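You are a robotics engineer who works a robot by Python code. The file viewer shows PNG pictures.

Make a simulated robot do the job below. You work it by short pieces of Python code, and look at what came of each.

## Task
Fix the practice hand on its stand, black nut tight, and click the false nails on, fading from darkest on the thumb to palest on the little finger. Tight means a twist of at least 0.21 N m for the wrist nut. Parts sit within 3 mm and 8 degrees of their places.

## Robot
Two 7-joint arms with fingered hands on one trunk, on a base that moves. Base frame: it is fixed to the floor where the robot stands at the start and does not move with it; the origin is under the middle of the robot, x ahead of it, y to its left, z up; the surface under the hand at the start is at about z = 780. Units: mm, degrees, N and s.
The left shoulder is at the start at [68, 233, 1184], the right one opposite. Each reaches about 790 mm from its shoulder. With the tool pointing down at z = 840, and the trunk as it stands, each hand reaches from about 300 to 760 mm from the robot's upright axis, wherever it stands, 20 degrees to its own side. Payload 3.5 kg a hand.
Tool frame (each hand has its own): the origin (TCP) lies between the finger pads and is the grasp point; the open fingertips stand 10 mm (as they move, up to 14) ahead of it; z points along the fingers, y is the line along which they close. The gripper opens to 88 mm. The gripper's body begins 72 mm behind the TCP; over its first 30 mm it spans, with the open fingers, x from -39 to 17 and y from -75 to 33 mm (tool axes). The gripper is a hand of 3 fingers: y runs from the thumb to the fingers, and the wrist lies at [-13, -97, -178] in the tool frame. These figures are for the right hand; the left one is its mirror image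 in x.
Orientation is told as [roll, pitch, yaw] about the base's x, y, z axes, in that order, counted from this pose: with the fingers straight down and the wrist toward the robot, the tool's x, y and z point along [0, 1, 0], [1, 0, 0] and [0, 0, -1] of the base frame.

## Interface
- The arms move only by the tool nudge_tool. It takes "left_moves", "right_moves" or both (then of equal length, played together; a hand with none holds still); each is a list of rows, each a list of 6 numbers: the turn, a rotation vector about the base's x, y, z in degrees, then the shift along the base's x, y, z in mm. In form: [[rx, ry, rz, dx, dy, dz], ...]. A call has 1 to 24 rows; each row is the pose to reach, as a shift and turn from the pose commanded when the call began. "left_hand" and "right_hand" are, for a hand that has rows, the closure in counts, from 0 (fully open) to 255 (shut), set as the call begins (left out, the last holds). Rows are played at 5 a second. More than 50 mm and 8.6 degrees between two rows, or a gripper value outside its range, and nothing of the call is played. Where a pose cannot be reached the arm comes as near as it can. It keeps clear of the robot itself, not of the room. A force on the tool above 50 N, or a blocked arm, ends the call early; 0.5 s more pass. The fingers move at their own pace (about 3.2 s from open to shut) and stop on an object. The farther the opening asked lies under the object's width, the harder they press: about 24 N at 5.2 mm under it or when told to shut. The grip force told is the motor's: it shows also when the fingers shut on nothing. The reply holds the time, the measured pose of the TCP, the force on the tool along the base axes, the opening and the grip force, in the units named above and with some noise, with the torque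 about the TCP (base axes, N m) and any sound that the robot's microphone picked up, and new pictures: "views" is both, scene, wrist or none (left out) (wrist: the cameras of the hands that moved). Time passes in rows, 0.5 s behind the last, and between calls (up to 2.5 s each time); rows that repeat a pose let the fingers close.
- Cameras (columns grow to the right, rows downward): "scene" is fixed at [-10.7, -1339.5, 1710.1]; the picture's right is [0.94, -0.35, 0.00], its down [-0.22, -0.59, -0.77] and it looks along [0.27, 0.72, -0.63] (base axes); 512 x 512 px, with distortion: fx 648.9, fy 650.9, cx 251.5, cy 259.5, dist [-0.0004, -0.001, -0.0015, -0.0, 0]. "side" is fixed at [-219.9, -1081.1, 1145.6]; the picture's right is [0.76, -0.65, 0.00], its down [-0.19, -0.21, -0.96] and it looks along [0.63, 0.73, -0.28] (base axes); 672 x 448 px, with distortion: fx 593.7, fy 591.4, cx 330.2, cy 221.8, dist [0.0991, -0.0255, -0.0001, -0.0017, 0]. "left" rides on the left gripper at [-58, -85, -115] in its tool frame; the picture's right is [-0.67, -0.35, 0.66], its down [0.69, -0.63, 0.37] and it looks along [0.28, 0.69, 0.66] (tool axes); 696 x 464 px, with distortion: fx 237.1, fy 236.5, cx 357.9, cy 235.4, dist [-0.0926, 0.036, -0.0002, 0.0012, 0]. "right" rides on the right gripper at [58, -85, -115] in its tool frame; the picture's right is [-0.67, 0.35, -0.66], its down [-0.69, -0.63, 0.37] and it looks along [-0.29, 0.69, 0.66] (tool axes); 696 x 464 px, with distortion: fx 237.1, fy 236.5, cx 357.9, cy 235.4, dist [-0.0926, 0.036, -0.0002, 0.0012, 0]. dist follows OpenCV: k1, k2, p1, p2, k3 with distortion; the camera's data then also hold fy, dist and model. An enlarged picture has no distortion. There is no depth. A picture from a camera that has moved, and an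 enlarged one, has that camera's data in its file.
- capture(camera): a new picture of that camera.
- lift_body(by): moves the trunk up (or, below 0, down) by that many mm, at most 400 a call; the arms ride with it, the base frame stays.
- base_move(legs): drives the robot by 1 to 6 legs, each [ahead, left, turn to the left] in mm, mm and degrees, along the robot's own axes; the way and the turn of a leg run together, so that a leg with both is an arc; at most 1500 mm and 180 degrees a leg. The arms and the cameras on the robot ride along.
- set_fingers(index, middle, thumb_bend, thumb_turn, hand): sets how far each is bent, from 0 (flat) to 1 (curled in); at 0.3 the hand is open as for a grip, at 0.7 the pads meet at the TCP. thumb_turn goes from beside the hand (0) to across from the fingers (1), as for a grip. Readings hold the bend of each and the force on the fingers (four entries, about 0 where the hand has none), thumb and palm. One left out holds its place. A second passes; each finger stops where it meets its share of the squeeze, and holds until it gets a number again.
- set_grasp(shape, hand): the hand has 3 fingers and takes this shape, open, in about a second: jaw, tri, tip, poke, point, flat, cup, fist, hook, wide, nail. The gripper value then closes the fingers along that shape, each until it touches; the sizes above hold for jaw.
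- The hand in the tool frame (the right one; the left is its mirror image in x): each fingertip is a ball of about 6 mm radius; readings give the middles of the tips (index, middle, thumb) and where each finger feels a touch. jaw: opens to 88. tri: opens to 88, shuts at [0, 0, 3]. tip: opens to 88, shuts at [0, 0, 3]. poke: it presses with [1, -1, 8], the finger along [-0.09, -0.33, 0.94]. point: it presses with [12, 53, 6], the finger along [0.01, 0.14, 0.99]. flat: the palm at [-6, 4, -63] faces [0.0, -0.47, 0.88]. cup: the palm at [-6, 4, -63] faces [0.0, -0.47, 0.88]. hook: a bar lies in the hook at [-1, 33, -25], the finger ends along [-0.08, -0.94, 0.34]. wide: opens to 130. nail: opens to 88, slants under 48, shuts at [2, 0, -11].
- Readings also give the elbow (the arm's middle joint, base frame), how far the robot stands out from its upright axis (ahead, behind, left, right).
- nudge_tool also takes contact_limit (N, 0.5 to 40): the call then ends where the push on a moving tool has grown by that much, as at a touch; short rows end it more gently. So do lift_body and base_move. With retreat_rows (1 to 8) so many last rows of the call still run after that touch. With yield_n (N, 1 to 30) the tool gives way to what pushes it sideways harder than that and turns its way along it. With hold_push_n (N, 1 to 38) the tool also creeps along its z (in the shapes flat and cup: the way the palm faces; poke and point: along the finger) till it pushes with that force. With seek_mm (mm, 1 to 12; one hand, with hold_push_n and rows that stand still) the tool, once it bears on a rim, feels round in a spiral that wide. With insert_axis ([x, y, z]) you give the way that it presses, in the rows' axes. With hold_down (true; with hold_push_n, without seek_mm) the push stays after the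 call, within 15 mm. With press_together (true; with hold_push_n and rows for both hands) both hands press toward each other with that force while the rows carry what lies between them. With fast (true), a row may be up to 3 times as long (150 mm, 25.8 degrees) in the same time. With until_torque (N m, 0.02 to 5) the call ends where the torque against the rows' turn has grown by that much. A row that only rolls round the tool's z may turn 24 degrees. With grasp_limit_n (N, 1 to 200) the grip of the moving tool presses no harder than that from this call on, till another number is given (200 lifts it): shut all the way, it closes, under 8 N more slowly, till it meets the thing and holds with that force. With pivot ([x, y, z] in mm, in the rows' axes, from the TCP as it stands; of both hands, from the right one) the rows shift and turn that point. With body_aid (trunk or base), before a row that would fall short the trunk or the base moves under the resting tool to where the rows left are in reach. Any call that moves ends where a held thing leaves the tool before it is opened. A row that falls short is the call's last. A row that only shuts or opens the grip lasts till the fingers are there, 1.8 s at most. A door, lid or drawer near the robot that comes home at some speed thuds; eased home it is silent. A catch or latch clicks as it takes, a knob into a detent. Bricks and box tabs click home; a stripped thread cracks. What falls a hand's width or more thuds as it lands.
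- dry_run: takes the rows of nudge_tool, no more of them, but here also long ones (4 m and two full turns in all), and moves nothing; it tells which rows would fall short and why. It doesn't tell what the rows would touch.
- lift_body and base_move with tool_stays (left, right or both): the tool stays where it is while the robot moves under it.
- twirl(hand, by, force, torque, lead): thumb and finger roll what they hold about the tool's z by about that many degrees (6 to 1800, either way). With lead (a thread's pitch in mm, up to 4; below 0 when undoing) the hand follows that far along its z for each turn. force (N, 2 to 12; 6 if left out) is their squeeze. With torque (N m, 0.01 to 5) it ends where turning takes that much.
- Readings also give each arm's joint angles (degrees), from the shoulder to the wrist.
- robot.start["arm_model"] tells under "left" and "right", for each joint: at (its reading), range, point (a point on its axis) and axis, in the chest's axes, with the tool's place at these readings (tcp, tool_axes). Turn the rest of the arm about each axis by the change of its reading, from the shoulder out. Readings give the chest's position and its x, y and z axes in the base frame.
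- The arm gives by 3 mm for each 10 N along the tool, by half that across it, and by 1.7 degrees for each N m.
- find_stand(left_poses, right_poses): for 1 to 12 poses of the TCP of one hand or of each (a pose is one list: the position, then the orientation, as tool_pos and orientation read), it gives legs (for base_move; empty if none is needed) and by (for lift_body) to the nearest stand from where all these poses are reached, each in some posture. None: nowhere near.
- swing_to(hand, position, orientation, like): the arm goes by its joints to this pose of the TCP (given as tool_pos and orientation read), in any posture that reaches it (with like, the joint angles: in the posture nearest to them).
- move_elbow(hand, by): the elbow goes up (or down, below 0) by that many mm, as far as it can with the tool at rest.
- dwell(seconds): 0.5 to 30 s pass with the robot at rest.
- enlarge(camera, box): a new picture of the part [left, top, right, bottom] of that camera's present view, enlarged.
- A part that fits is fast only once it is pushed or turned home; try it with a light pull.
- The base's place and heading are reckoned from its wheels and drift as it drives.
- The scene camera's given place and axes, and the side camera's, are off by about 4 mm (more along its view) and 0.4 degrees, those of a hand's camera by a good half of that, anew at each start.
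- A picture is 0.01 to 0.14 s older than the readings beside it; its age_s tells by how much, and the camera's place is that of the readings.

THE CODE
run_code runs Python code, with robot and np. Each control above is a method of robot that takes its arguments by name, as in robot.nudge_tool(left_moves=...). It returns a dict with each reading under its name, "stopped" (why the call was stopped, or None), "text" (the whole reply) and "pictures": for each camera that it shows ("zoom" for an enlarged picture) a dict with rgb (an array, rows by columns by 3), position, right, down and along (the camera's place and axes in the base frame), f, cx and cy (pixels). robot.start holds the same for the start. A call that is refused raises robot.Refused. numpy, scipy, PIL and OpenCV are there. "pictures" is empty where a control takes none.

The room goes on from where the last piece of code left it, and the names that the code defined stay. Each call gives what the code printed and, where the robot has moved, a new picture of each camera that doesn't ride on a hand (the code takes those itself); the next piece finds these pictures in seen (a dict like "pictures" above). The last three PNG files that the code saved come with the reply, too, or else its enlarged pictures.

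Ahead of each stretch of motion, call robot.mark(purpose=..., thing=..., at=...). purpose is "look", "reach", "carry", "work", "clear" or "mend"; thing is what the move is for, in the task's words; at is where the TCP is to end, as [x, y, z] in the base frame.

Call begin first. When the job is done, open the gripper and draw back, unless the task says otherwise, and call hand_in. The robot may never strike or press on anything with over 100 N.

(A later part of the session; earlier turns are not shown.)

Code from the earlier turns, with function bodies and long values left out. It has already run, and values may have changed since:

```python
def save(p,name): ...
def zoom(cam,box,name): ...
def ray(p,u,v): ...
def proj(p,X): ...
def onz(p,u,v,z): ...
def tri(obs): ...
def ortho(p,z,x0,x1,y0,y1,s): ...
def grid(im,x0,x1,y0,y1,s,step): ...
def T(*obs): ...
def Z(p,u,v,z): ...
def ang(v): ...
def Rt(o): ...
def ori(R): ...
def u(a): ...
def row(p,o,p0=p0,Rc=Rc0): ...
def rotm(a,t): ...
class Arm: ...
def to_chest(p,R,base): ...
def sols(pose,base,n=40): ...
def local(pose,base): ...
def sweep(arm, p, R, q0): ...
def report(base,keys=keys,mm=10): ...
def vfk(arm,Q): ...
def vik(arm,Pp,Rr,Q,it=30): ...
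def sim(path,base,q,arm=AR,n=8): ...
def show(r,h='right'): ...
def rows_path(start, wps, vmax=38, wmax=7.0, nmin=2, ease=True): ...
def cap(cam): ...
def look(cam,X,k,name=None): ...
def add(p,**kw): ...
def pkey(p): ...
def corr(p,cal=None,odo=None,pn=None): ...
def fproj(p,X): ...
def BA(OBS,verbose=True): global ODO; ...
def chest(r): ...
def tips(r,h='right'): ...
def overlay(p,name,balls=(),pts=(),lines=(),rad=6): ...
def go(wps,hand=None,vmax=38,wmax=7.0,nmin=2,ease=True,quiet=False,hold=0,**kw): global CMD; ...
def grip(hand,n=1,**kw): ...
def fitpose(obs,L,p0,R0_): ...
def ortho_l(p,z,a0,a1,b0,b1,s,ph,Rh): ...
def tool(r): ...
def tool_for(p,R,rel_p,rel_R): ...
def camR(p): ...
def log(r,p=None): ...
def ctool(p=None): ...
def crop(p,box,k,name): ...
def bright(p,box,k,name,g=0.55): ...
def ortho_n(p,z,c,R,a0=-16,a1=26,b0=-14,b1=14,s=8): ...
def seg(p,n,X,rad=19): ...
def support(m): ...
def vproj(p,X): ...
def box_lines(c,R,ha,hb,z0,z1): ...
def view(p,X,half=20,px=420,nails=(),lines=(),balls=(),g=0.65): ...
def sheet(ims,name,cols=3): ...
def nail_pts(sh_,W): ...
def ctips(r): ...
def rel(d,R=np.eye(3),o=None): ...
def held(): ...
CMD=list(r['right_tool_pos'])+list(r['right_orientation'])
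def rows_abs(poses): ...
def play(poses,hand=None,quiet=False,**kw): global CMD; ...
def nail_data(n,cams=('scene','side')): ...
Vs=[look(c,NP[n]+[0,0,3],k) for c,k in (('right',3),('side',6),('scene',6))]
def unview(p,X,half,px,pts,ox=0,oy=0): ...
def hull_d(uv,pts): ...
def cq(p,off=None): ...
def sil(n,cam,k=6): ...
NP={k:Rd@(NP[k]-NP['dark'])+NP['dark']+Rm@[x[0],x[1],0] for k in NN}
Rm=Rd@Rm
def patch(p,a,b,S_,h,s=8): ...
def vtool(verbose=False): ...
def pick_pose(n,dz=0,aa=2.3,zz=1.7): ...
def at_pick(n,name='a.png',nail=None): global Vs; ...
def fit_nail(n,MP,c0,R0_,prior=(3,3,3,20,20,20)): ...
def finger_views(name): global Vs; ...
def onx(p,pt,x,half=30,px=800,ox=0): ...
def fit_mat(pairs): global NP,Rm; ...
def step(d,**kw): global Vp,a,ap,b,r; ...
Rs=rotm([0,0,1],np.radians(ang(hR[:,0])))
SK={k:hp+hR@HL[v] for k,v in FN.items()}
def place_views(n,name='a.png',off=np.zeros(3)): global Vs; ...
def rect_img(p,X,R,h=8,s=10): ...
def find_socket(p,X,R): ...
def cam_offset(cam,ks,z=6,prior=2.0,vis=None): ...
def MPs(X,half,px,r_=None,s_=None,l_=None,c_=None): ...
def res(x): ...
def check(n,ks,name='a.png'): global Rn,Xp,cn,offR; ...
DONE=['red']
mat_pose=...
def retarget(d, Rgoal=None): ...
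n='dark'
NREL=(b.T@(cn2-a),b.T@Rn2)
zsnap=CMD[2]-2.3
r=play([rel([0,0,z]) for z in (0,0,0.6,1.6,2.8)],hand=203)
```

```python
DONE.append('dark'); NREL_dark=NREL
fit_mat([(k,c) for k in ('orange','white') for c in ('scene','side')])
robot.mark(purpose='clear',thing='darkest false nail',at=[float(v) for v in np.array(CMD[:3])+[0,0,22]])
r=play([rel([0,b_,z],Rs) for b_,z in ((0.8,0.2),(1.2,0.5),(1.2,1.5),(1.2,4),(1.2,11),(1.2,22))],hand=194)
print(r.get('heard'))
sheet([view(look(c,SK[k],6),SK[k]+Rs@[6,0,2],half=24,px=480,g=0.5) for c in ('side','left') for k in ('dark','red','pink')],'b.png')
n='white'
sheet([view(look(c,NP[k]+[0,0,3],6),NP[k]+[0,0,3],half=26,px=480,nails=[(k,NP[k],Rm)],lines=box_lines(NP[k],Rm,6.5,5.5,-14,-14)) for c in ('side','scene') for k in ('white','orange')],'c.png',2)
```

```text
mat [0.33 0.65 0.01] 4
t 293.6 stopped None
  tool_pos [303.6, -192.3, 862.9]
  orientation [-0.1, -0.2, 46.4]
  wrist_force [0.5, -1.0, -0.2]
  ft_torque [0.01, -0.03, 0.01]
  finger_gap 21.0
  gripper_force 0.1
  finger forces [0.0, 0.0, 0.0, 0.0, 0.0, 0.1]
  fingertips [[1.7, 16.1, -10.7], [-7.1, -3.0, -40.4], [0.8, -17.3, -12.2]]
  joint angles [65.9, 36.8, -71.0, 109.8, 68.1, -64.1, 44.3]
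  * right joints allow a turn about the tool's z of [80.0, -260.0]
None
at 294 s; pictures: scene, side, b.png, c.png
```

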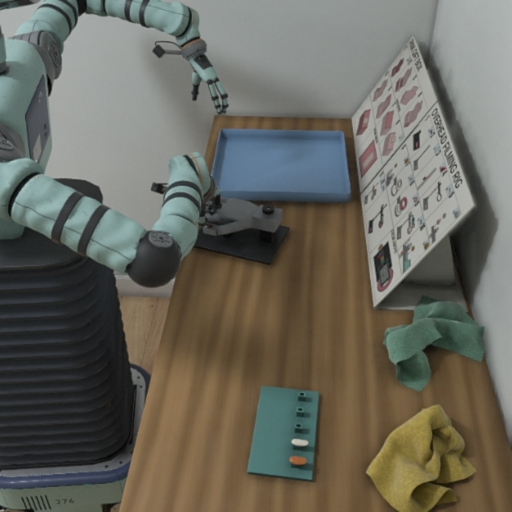

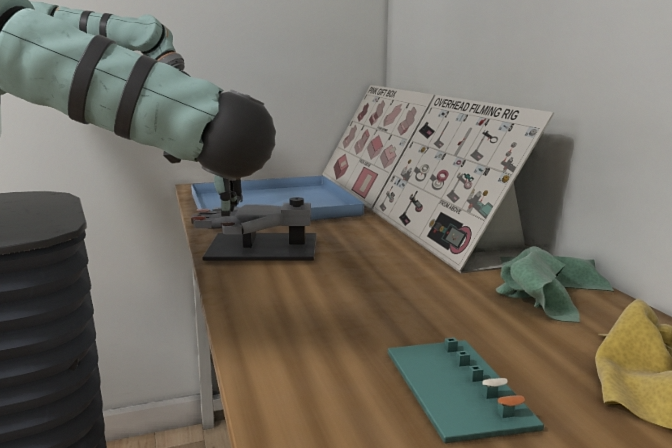

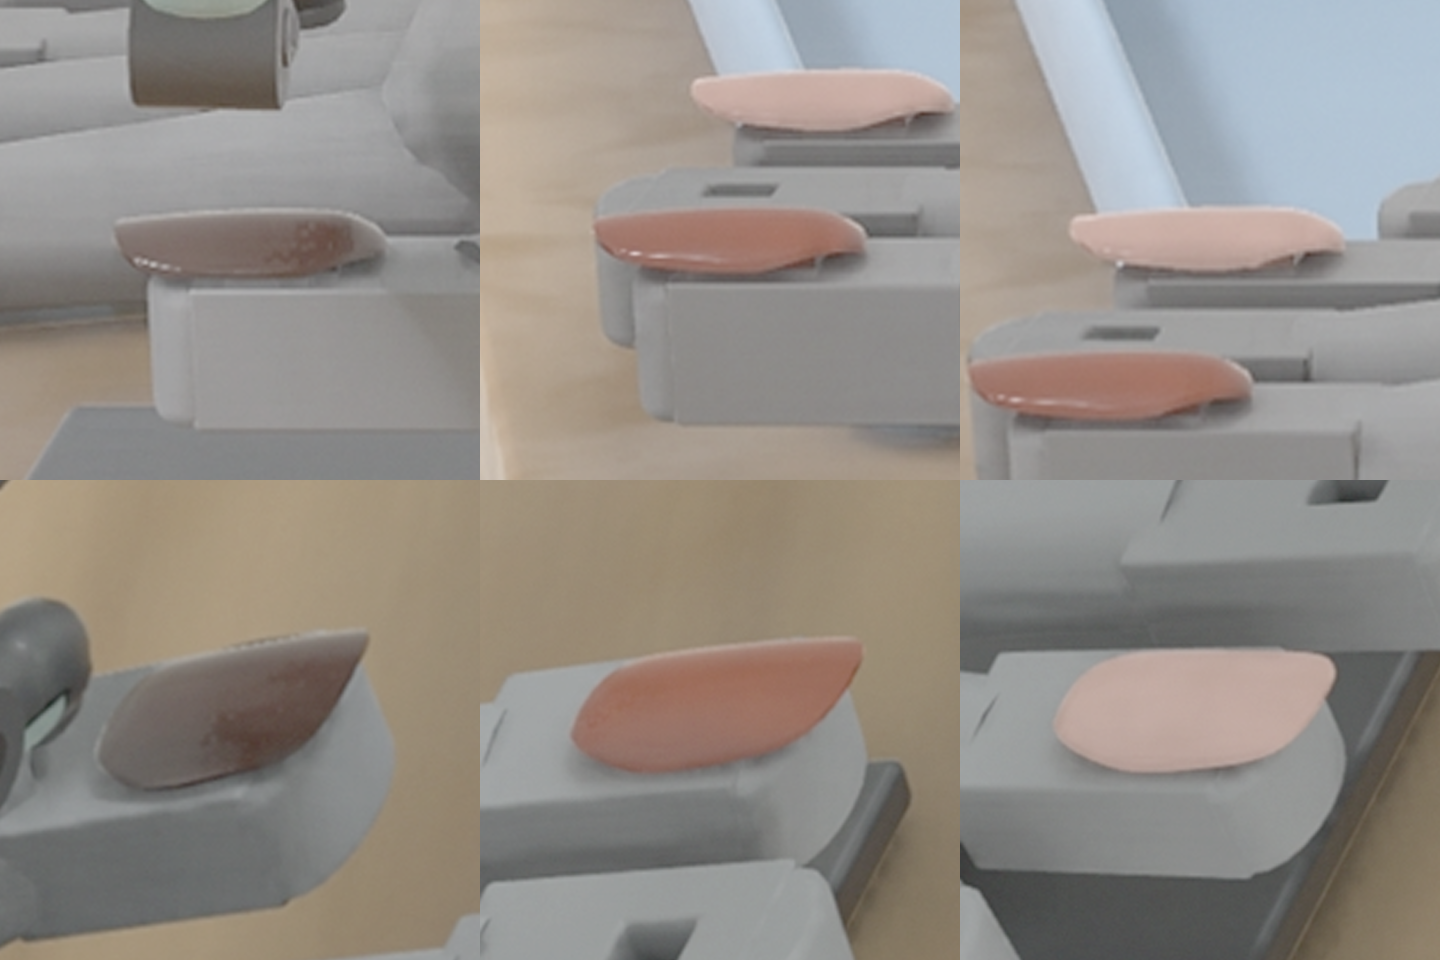

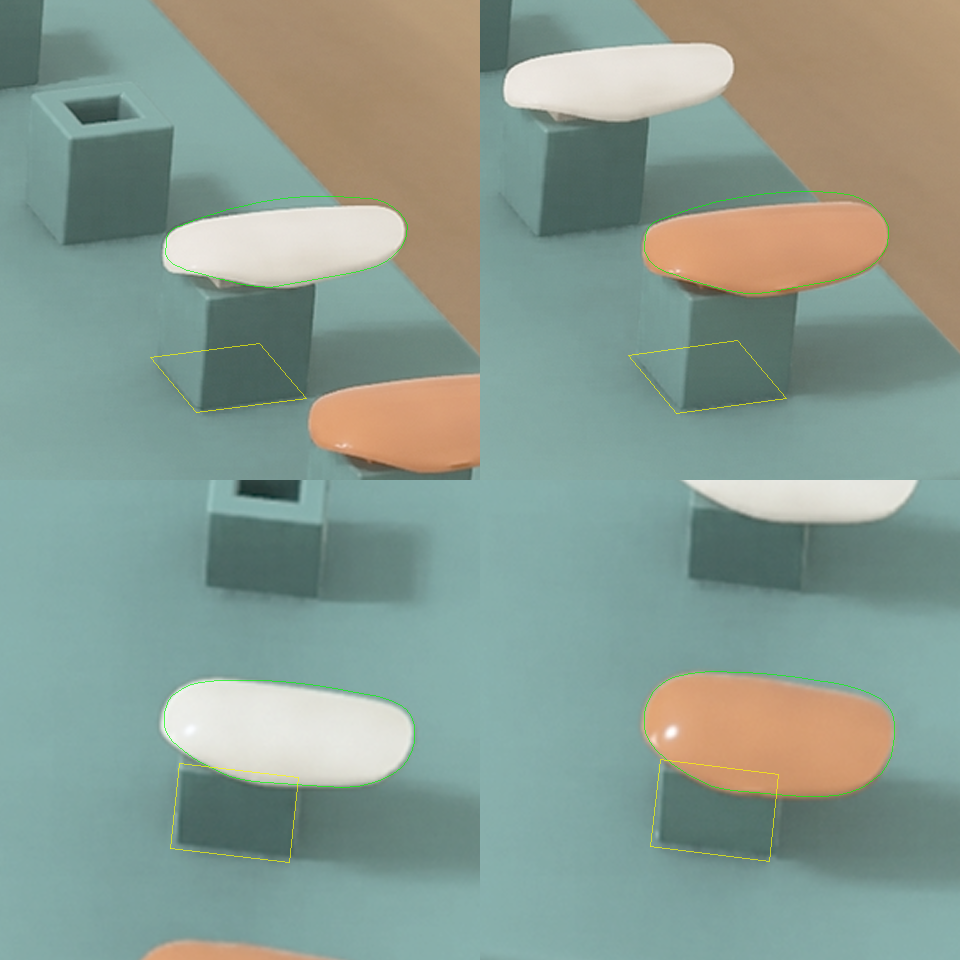

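```python
tg=mat_pose(n,[1.7,-1.5,9]); c=np.array(CMD)
robot.mark(purpose='reach',thing='palest false nail',at=[float(v) for v in mat_pose(n,[1.7,-1.4,-7])[:3]])
wps=[c+[-3,-22,10,0,-0.3,-7],[292,-340,878,.2,-1.8,4],[284,-555,862,.2,-1.8,-62],tg+[3,18,18,0,0,5],tg]
rw,_=rows_path(CMD,wps,40,8.0); print(len(rw)); print(robot.dry_run(right_moves=rw)['text'][:80])
r=go(wps,vmax=40,wmax=8.0,hand=205)
a,b,e=at_pick(n); print((a-NP[n])@Rm)
```

```text
22
every row is in reach
right fingertips at the last pose, as now bent (base frame
t 298.5 stopped None
  tool_pos [275.2, -764.0, 809.5]
  orientation [0.4, -2.0, -118.5]
  wrist_force [1.1, -0.7, 0.6]
  ft_torque [0.0, 0.03, 0.02]
  finger_gap 18.6
  gripper_force 0.3
  finger forces [0.0, 0.0, 0.0, 0.1, 0.0, 0.1]
  fingertips [[2.1, 15.3, -10.8], [-7.1, -3.0, -40.4], [2.0, -14.8, -11.7]]
  joint angles [55.6, 51.9, -52.1, 50.3, 73.4, -108.9, 148.8]
  * right joints allow a turn about the tool's z of [20.0, -90.0]
tcp [ 275.71 -764.17  809.93] [   0.33   -1.94 -118.64] cmd [ 274.5 -760.5  810.     0.2   -1.8 -118.5] PINCH at [ 3.22 -3.32  4.71]
[ 3.2  -3.91  7.93]
at 298 s; pictures: scene, side, a.png
```

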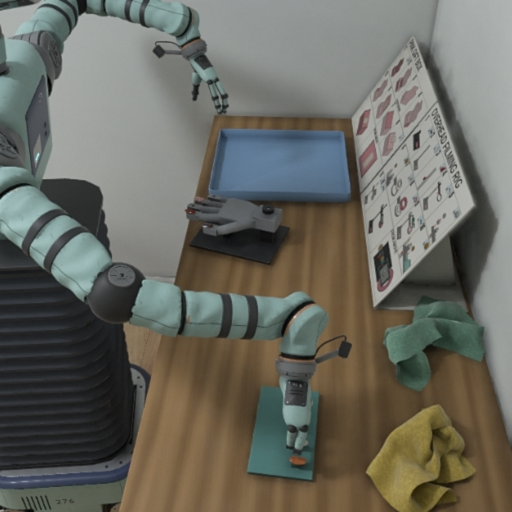

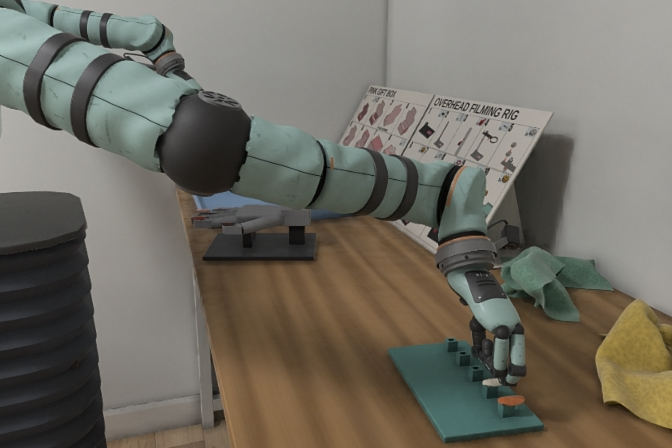

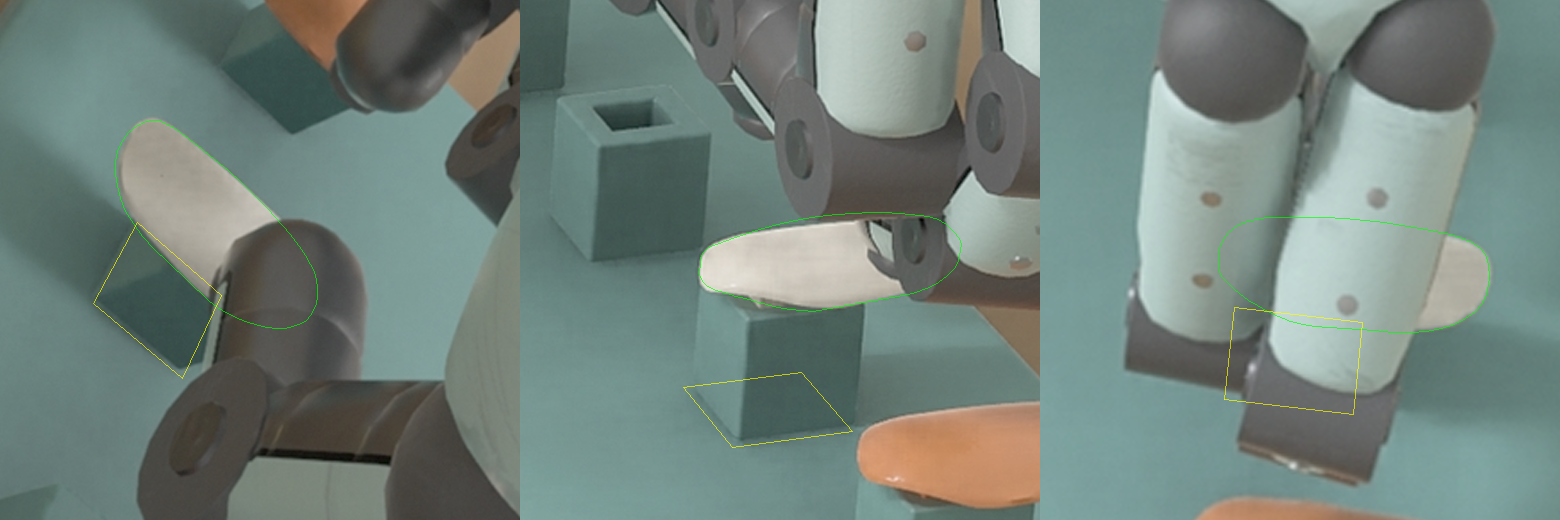

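```python
r=go([mat_pose(n,[1.6,-1.0,6]),mat_pose(n,[1.6,-1.0,-1])],vmax=3.0,contact_limit=3)
a,b,e=at_pick(n); print((a-NP[n])@Rm)
```

```text
t 300.4 stopped None
  tool_pos [275.8, -760.0, 799.7]
  orientation [0.4, -2.1, -118.4]
  wrist_force [0.4, 0.0, -1.2]
  ft_torque [-0.02, -0.02, 0.05]
  finger_gap 18.6
  gripper_force 0.1
  finger forces [0.1, 0.1, 0.0, 0.1, 0.1, 0.1]
  fingertips [[2.1, 15.3, -10.8], [-7.1, -3.0, -40.4], [2.0, -14.8, -11.7]]
  joint angles [55.1, 51.1, -52.4, 50.1, 72.5, -108.0, 149.1]
  * right joints allow a turn about the tool's z of [20.0, -90.0]
tcp [ 275.51 -760.1   800.89] [   0.38   -1.94 -118.46] cmd [ 274.7 -760.   800.     0.2   -1.8 -118.5] PINCH at [ 1.11  0.17 -4.34]
[ 1.09 -0.42 -1.11]
at 300 s; pictures: scene, side, a.png
```

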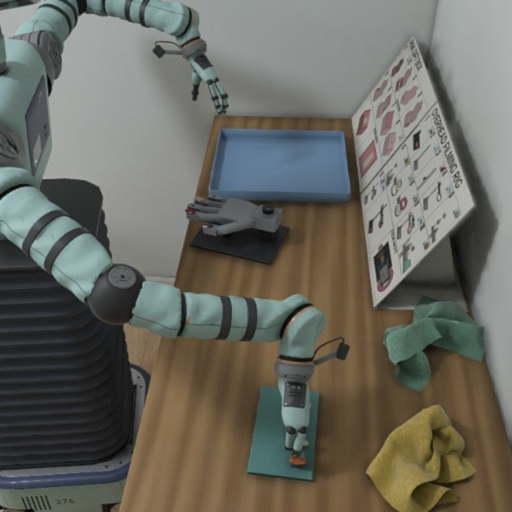

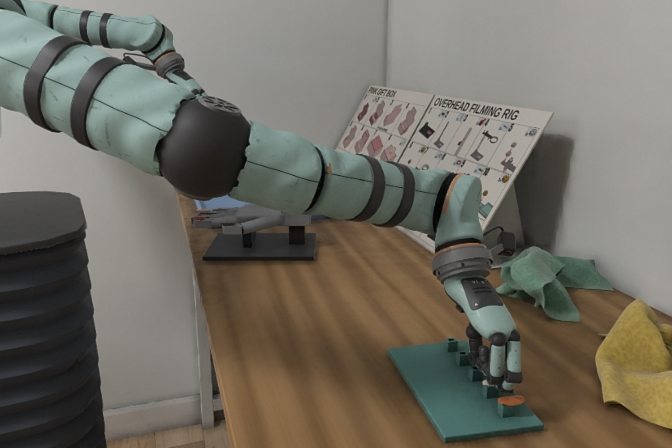

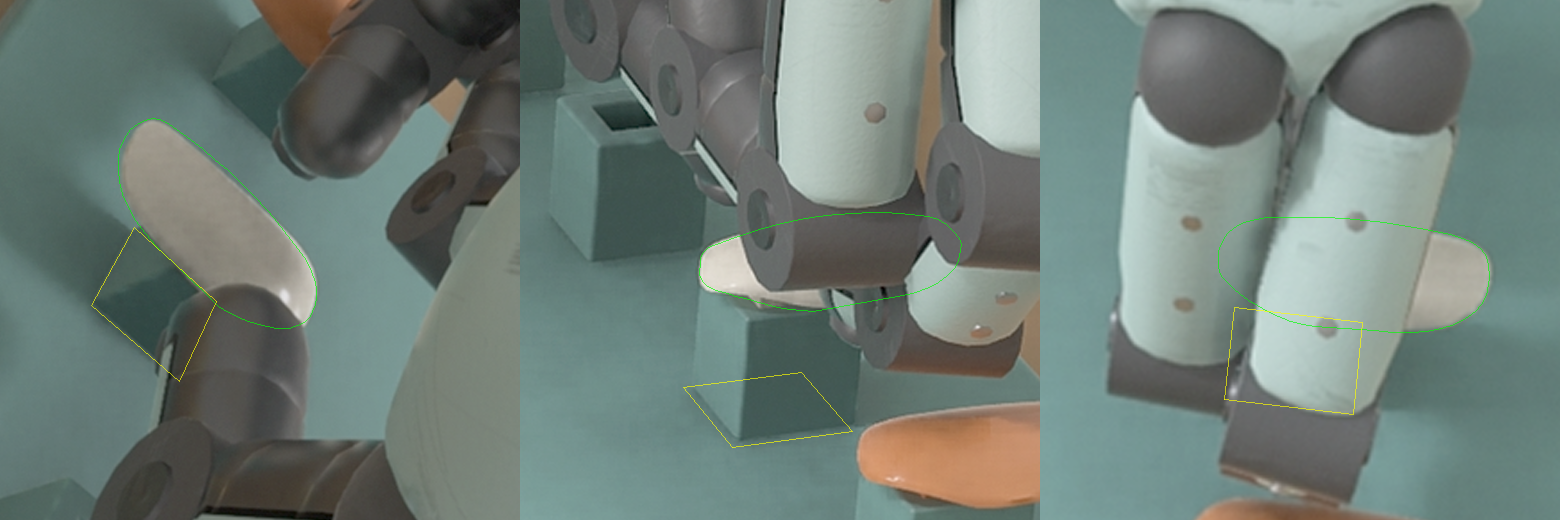

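```python
r=go([mat_pose(n,[1.9,-1.6,-3.5]),mat_pose(n,[1.9,-2.0,-6.1])],vmax=2.2,contact_limit=4)
a,b,e=at_pick(n,'b.png'); print((a-NP[n])@Rm)
if not r['stopped']:
    r=play([rel([0,0,0.0])]*4,hand=255,grasp_limit_n=7)
    a,b,e=at_pick(n); print((a-NP[n])@Rm, np.array(r['right_wrist_force'])@Rm)
```

```text
t 301.5 stopped None
  tool_pos [275.6, -761.9, 797.0]
  orientation [0.4, -2.1, -118.4]
  wrist_force [0.0, -0.7, 2.3]
  ft_torque [-0.04, 0.02, -0.01]
  finger_gap 18.4
  gripper_force 0.2
  finger forces [2.2, 0.0, 0.0, 0.0, 0.0, 0.0]
  fingertips [[2.1, 15.3, -10.8], [-7.1, -3.0, -40.4], [2.0, -14.8, -11.7]]
  joint angles [55.2, 50.4, -52.6, 48.3, 71.6, -106.6, 148.0]
  * right_touch [[-0.7, 31.3, -10.9], None, None]
  * right joints allow a turn about the tool's z of [10.0, -90.0]
tcp [ 275.44 -761.79  796.99] [   0.38   -1.99 -118.42] cmd [ 274.5 -761.1  794.9    0.2   -1.8 -118.5] PINCH at [ 1.85 -1.36 -8.23]
[ 1.83 -1.95 -5.01]
t 303.2 stopped None
  tool_pos [275.6, -761.9, 797.1]
  orientation [0.5, -2.1, -118.4]
  wrist_force [-0.2, 0.5, 2.6]
  ft_torque [0.03, -0.01, -0.02]
  finger_gap 7.2
  gripper_force 5.0
  finger forces [3.9, 0.0, 0.0, 0.0, 4.0, 0.1]
  fingertips [[3.0, 6.7, -11.7], [-7.2, -2.8, -45.4], [1.9, -10.3, -13.3]]
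  joint angles [55.3, 50.3, -52.6, 48.3, 71.6, -106.5, 147.9]
  * left_mean force [0.06, -0.11, -0.11]
  * right_mean force [-0.27, 0.0, 1.27]
  * right_touch [[2.2, 3.5, -6.9], None, [2.5, -6.4, -7.7]]
  * right joints allow a turn about the tool's z of [10.0, -90.0]
tcp [ 275.51 -761.77  796.81] [   0.39   -1.94 -118.4 ] cmd [ 274.5 -761.1  794.9    0.2   -1.8 -118.5] PINCH at [ 1.9  -1.31 -8.41]
[ 1.88 -1.9  -5.19] [-0.41  0.34  2.6 ]
at 303 s; pictures: scene, side, b.png, a.png
```

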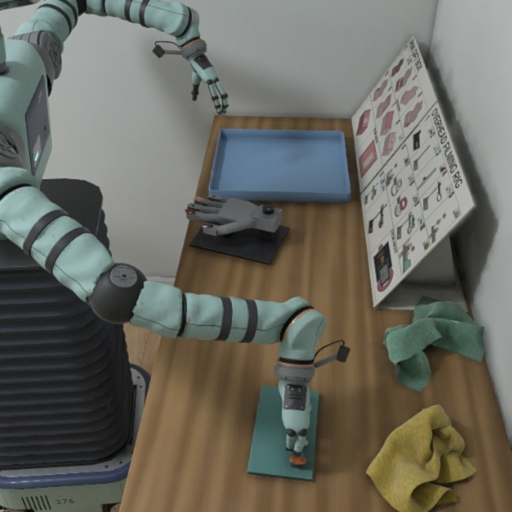

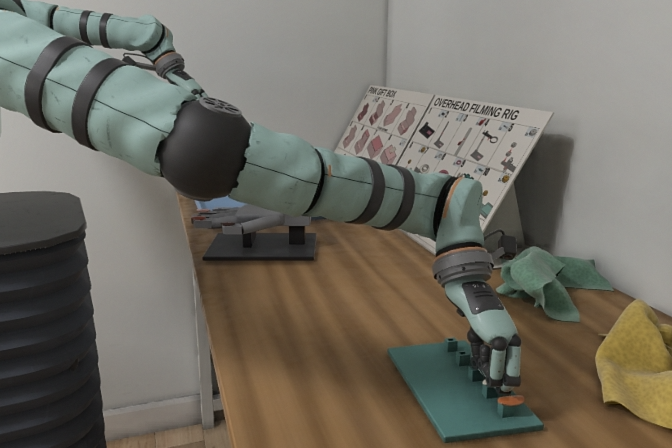

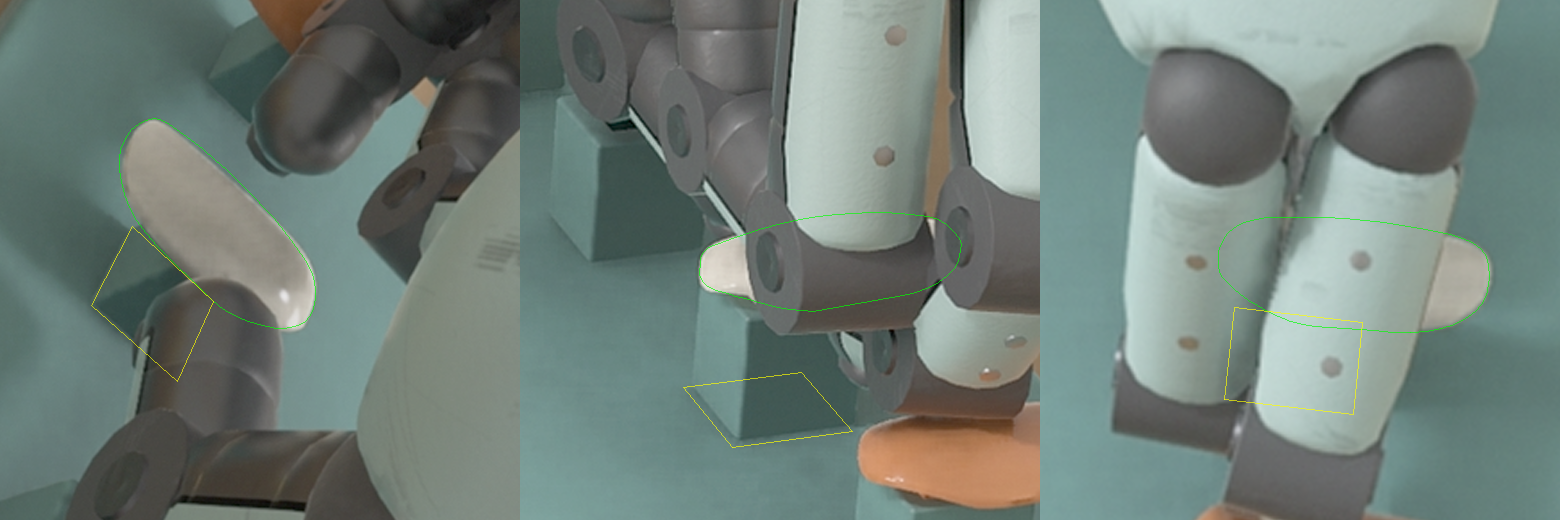

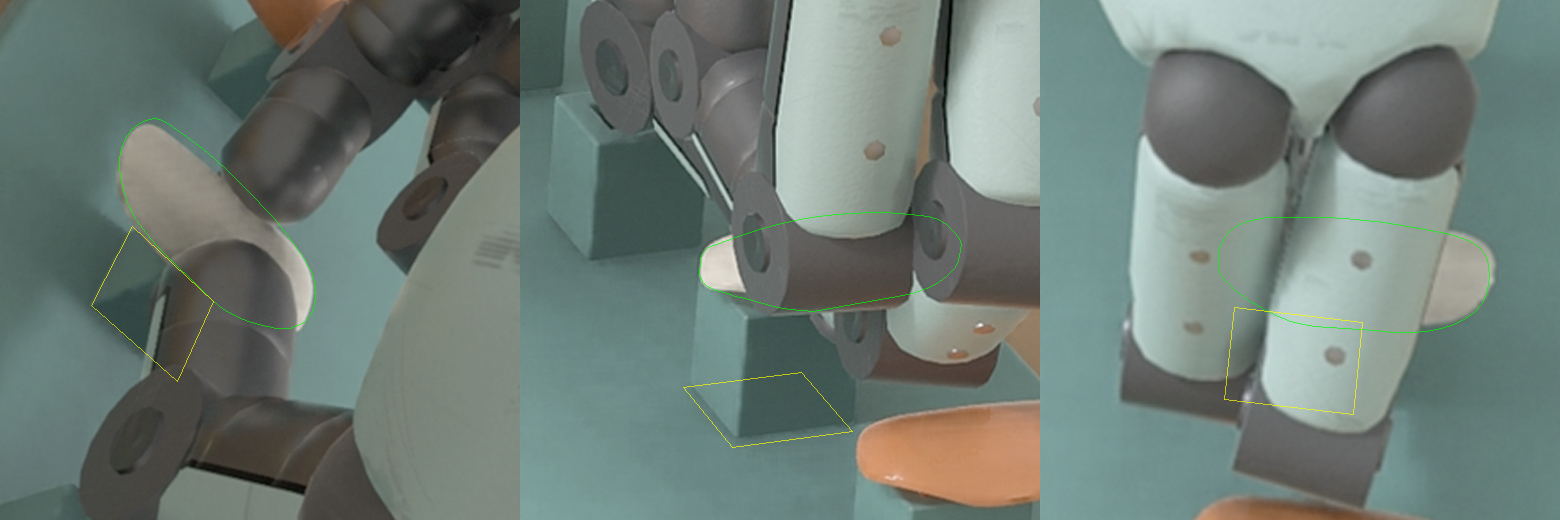

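```python
robot.mark(purpose='carry',thing='palest false nail',at=[349.,-78.,842.])
r=play([rel([0,0,z],Rm) for z in (0.5,1.0,1.5,2.0,2.6,3.3,4.1,5.0)])
a,b,e=at_pick(n); print((a-NP[n])@Rm, np.array(r['right_wrist_force'])@Rm)
```

```text
t 305.0 stopped None
  tool_pos [276.2, -760.1, 802.3]
  orientation [0.4, -2.1, -118.4]
  wrist_force [-0.6, 0.3, 0.8]
  ft_torque [-0.03, 0.02, 0.01]
  finger_gap 3.3
  gripper_force 5.0
  finger forces [6.4, 0.0, 0.0, 0.0, 5.2, 0.1]
  fingertips [[2.7, 6.2, -10.1], [-6.3, -2.8, -46.3], [1.7, -10.4, -10.8]]
  joint angles [55.0, 51.2, -52.1, 50.3, 72.5, -108.2, 149.1]
  * right_touch [[1.5, 2.8, -5.8], None, [1.8, -8.5, -5.8]]
  * right joints allow a turn about the tool's z of [20.0, -90.0]
tcp [ 275.32 -760.48  801.54] [   0.4    -1.99 -118.49] cmd [ 274.5 -761.1  799.9    0.2   -1.8 -118.5] PINCH at [ 1.12 -0.26 -3.68]
[ 1.1  -0.85 -0.46] [-0.67 -0.02  0.8 ]
at 305 s; pictures: scene, side, a.png
```

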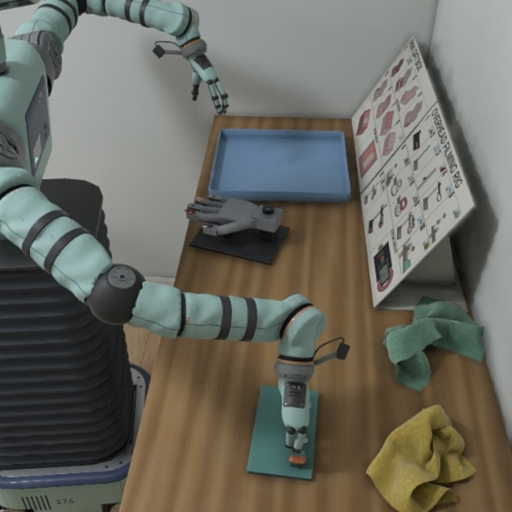

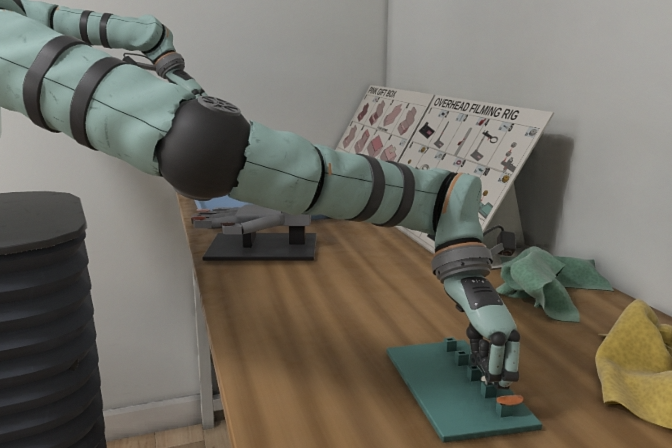

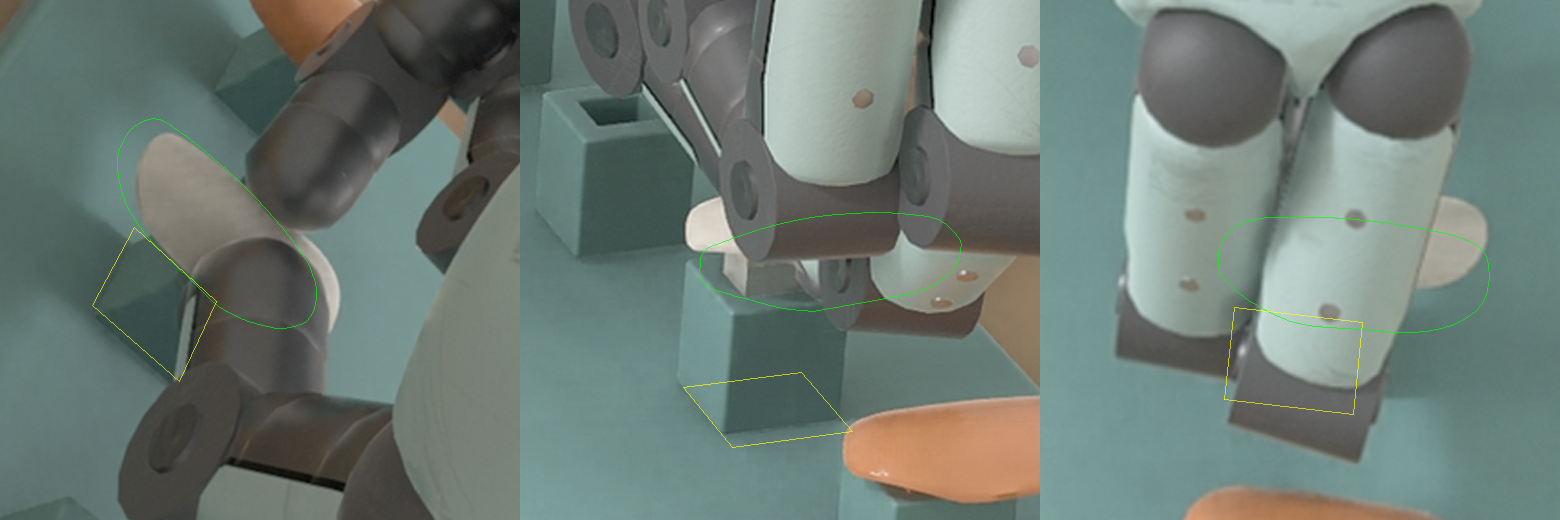

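```python
r=play([rel([0,0,z],Rm) for z in (1.0,2.4,4.4,7)],grasp_limit_n=5)
a,b,e=at_pick(n)
sheet([view(look(c,SK[n],6),SK[n],half=40,px=520,g=0.5,lines=box_lines(SK[n],Rs,3.5,2.5,0,0)+box_lines(SK[n]+Rs@[0,27,0],Rs,8,5,3,3)) for c in ('side','scene','left')],'b.png')
```

```text
t 306.3 stopped None
  tool_pos [274.9, -760.0, 808.5]
  orientation [0.4, -2.1, -118.4]
  wrist_force [0.3, -0.2, 0.1]
  ft_torque [0.03, 0.05, -0.03]
  finger_gap 3.2
  gripper_force 4.6
  finger forces [6.5, 0.0, 0.0, 0.1, 5.8, 0.0]
  fingertips [[2.7, 6.2, -10.1], [-7.1, -1.7, -46.5], [1.7, -10.4, -10.8]]
  joint angles [55.1, 51.9, -51.7, 51.4, 73.2, -109.5, 149.6]
  * right_touch [[2.0, 3.1, -6.1], None, [2.4, -6.4, -6.1]]
  * right joints allow a turn about the tool's z of [20.0, -90.0]
tcp [ 275.26 -760.62  807.9 ] [   0.43   -2.07 -118.48] cmd [ 274.5 -761.1  806.9    0.2   -1.8 -118.5] PINCH at [ 1.14 -0.41  2.68]
at 306 s; pictures: scene, side, a.png, b.png
```

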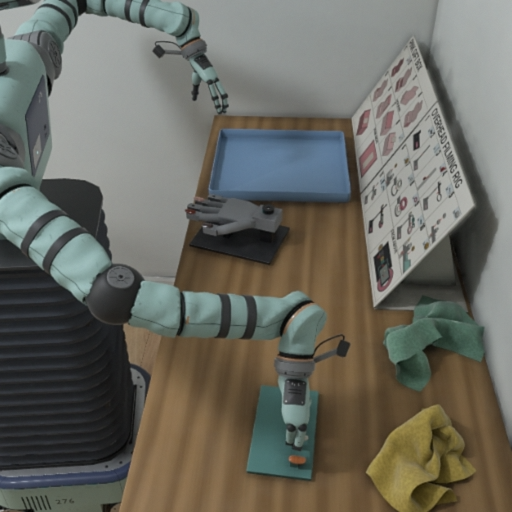

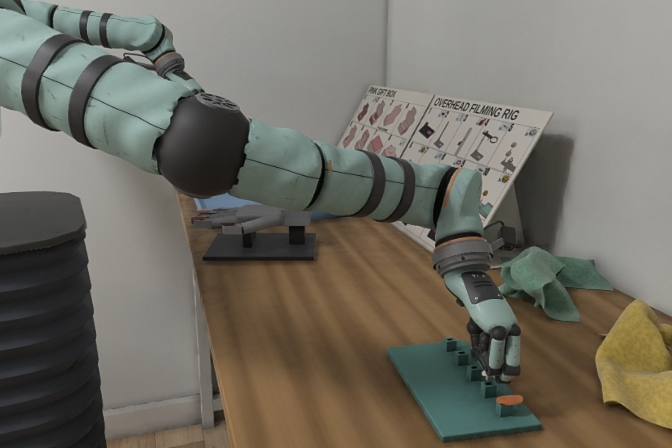

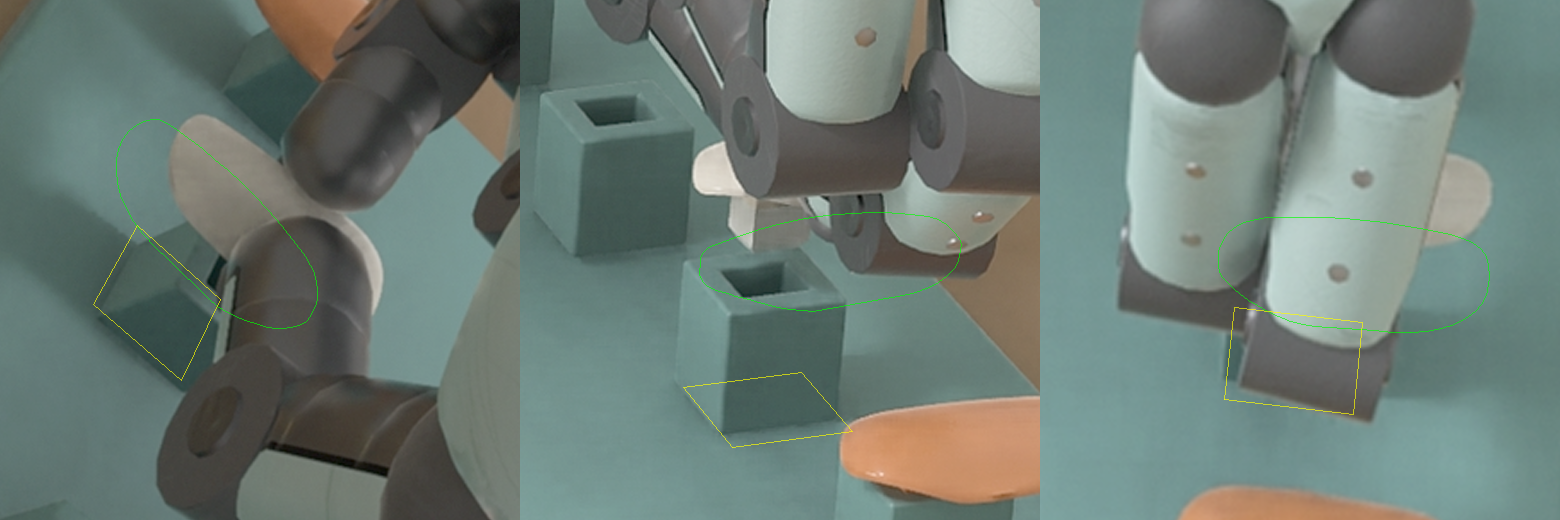

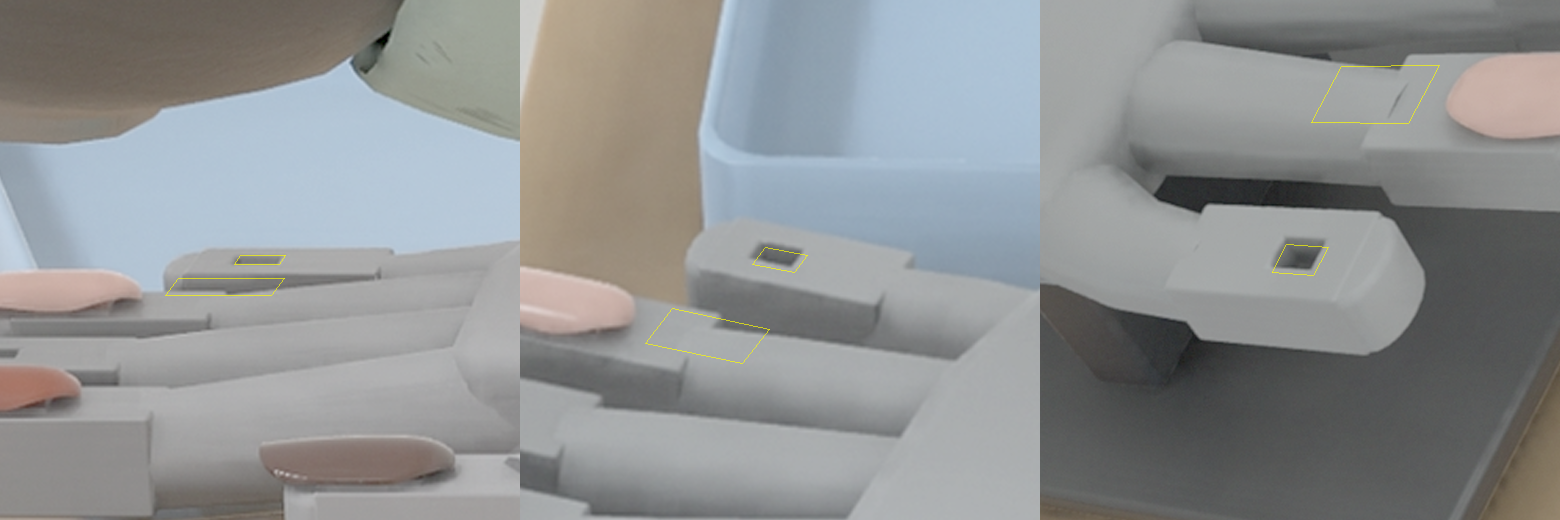

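```python
X=NP[n]+[0,0,3]
MP=[(Vs[0],unview(Vs[0],X,26,520,[(203,114),(185,123),(173,148),(169,175),(178,205),(200,235),(222,255),(235,126),(270,155),(355,220),(376,248),(383,275),(380,300),(373,313)],0,0)),
(Vs[1],unview(Vs[1],X,26,520,[(692,175),(698,152),(718,141),(698,192),(725,195)],520,0)),
(Vs[2],unview(Vs[2],X,26,520,[(1448,154),(1475,161),(1490,180),(1491,205),(1480,228),(1455,242),(1428,246)],1040,0))]
cn,Rn=fit_nail(n,MP,NP[n]+[0,0,9],Rm)
NREL=(b.T@(cn-a),b.T@Rn); print(NREL)
tg=np.array(tool_for(SK[n]+[0,0,13]+Rs@[0.0,-0.6,0],Rs,*NREL)); c=np.array(CMD); print(tg)
wps=[c+[0,6,24,0,0,4],[295,-505,868,0,-1.8,-62],[325,-240,892,0,-1.8,8],tg+[-2,-16,18,0,0,-5],tg]
rw,XX=rows_path(CMD,wps,40,7.9); print(len(rw)); print(XX[-8:])
t=robot.dry_run(right_moves=rw)['text']; print(t)
if t.startswith('every row') and len(rw)<=24 and np.abs(tg[3:5]).max()<9:
    r=go(wps,vmax=40,wmax=7.9)
    print(r.get('heard'))
    check(n,['orange'])
```

```text
nail [-0.73  1.89  0.97 -1.36  1.64  4.22] rms 0.2157601675742346
(array([-1.82, -2.74, -4.19]), array([[ 1.  , -0.08,  0.03],
       [-0.08, -1.  ,  0.01],
       [ 0.03, -0.01, -1.  ]]))
[349.92 -76.83 854.46   1.96  -0.59  44.34]
22
[[ 317.67 -297.09  890.5     0.     -1.8    -6.25]
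 [ 321.53 -266.67  891.68    0.     -1.8     1.54]
 [ 325.78 -234.24  891.97    0.01   -1.79    9.33]
 [ 331.34 -197.29  890.42    0.4    -1.55   17.11]
 [ 337.77 -157.9   886.48    1.09   -1.12   24.88]
 [ 343.86 -120.35  880.04    1.73   -0.73   32.66]
 [ 348.42  -88.98  870.13    1.96   -0.59   40.44]
 [ 349.92  -76.83  854.46    1.96   -0.59   44.34]]
every row is in reach
right fingertips at the last pose, as now bent (base frame): [[353.0, -71.0, 865.0], [355.0, -85.0, 902.0], [342.0, -83.0, 866.0]]
t 311.7 stopped None
  tool_pos [351.8, -78.5, 855.5]
  orientation [2.1, -0.7, 44.4]
  wrist_force [-0.2, 0.4, 0.2]
  ft_torque [-0.01, -0.01, 0.0]
  finger_gap 2.7
  gripper_force 5.1
  finger forces [6.4, 0.1, 0.0, 0.1, 7.1, 0.1]
  fingertips [[2.7, 6.2, -10.1], [-7.1, -1.7, -46.5], [2.2, -9.2, -11.5]]
  joint angles [70.8, 14.4, -70.8, 87.1, 66.2, -64.6, 46.3]
  * right_touch [[0.8, 2.6, -6.0], None, [2.6, -7.1, -5.9]]
  * right joints allow a turn about the tool's z of [90.0, -80.0]
None
right orange 3.99 (np.float64(1.0), np.float64(-1.3)) | 
 off [-0.1  -1.63 -0.02] [0.0]
nail rel socket [-2.   -0.65 13.22] [-0.08 -0.08 -0.06]
at 312 s; pictures: scene, side, a.png
```

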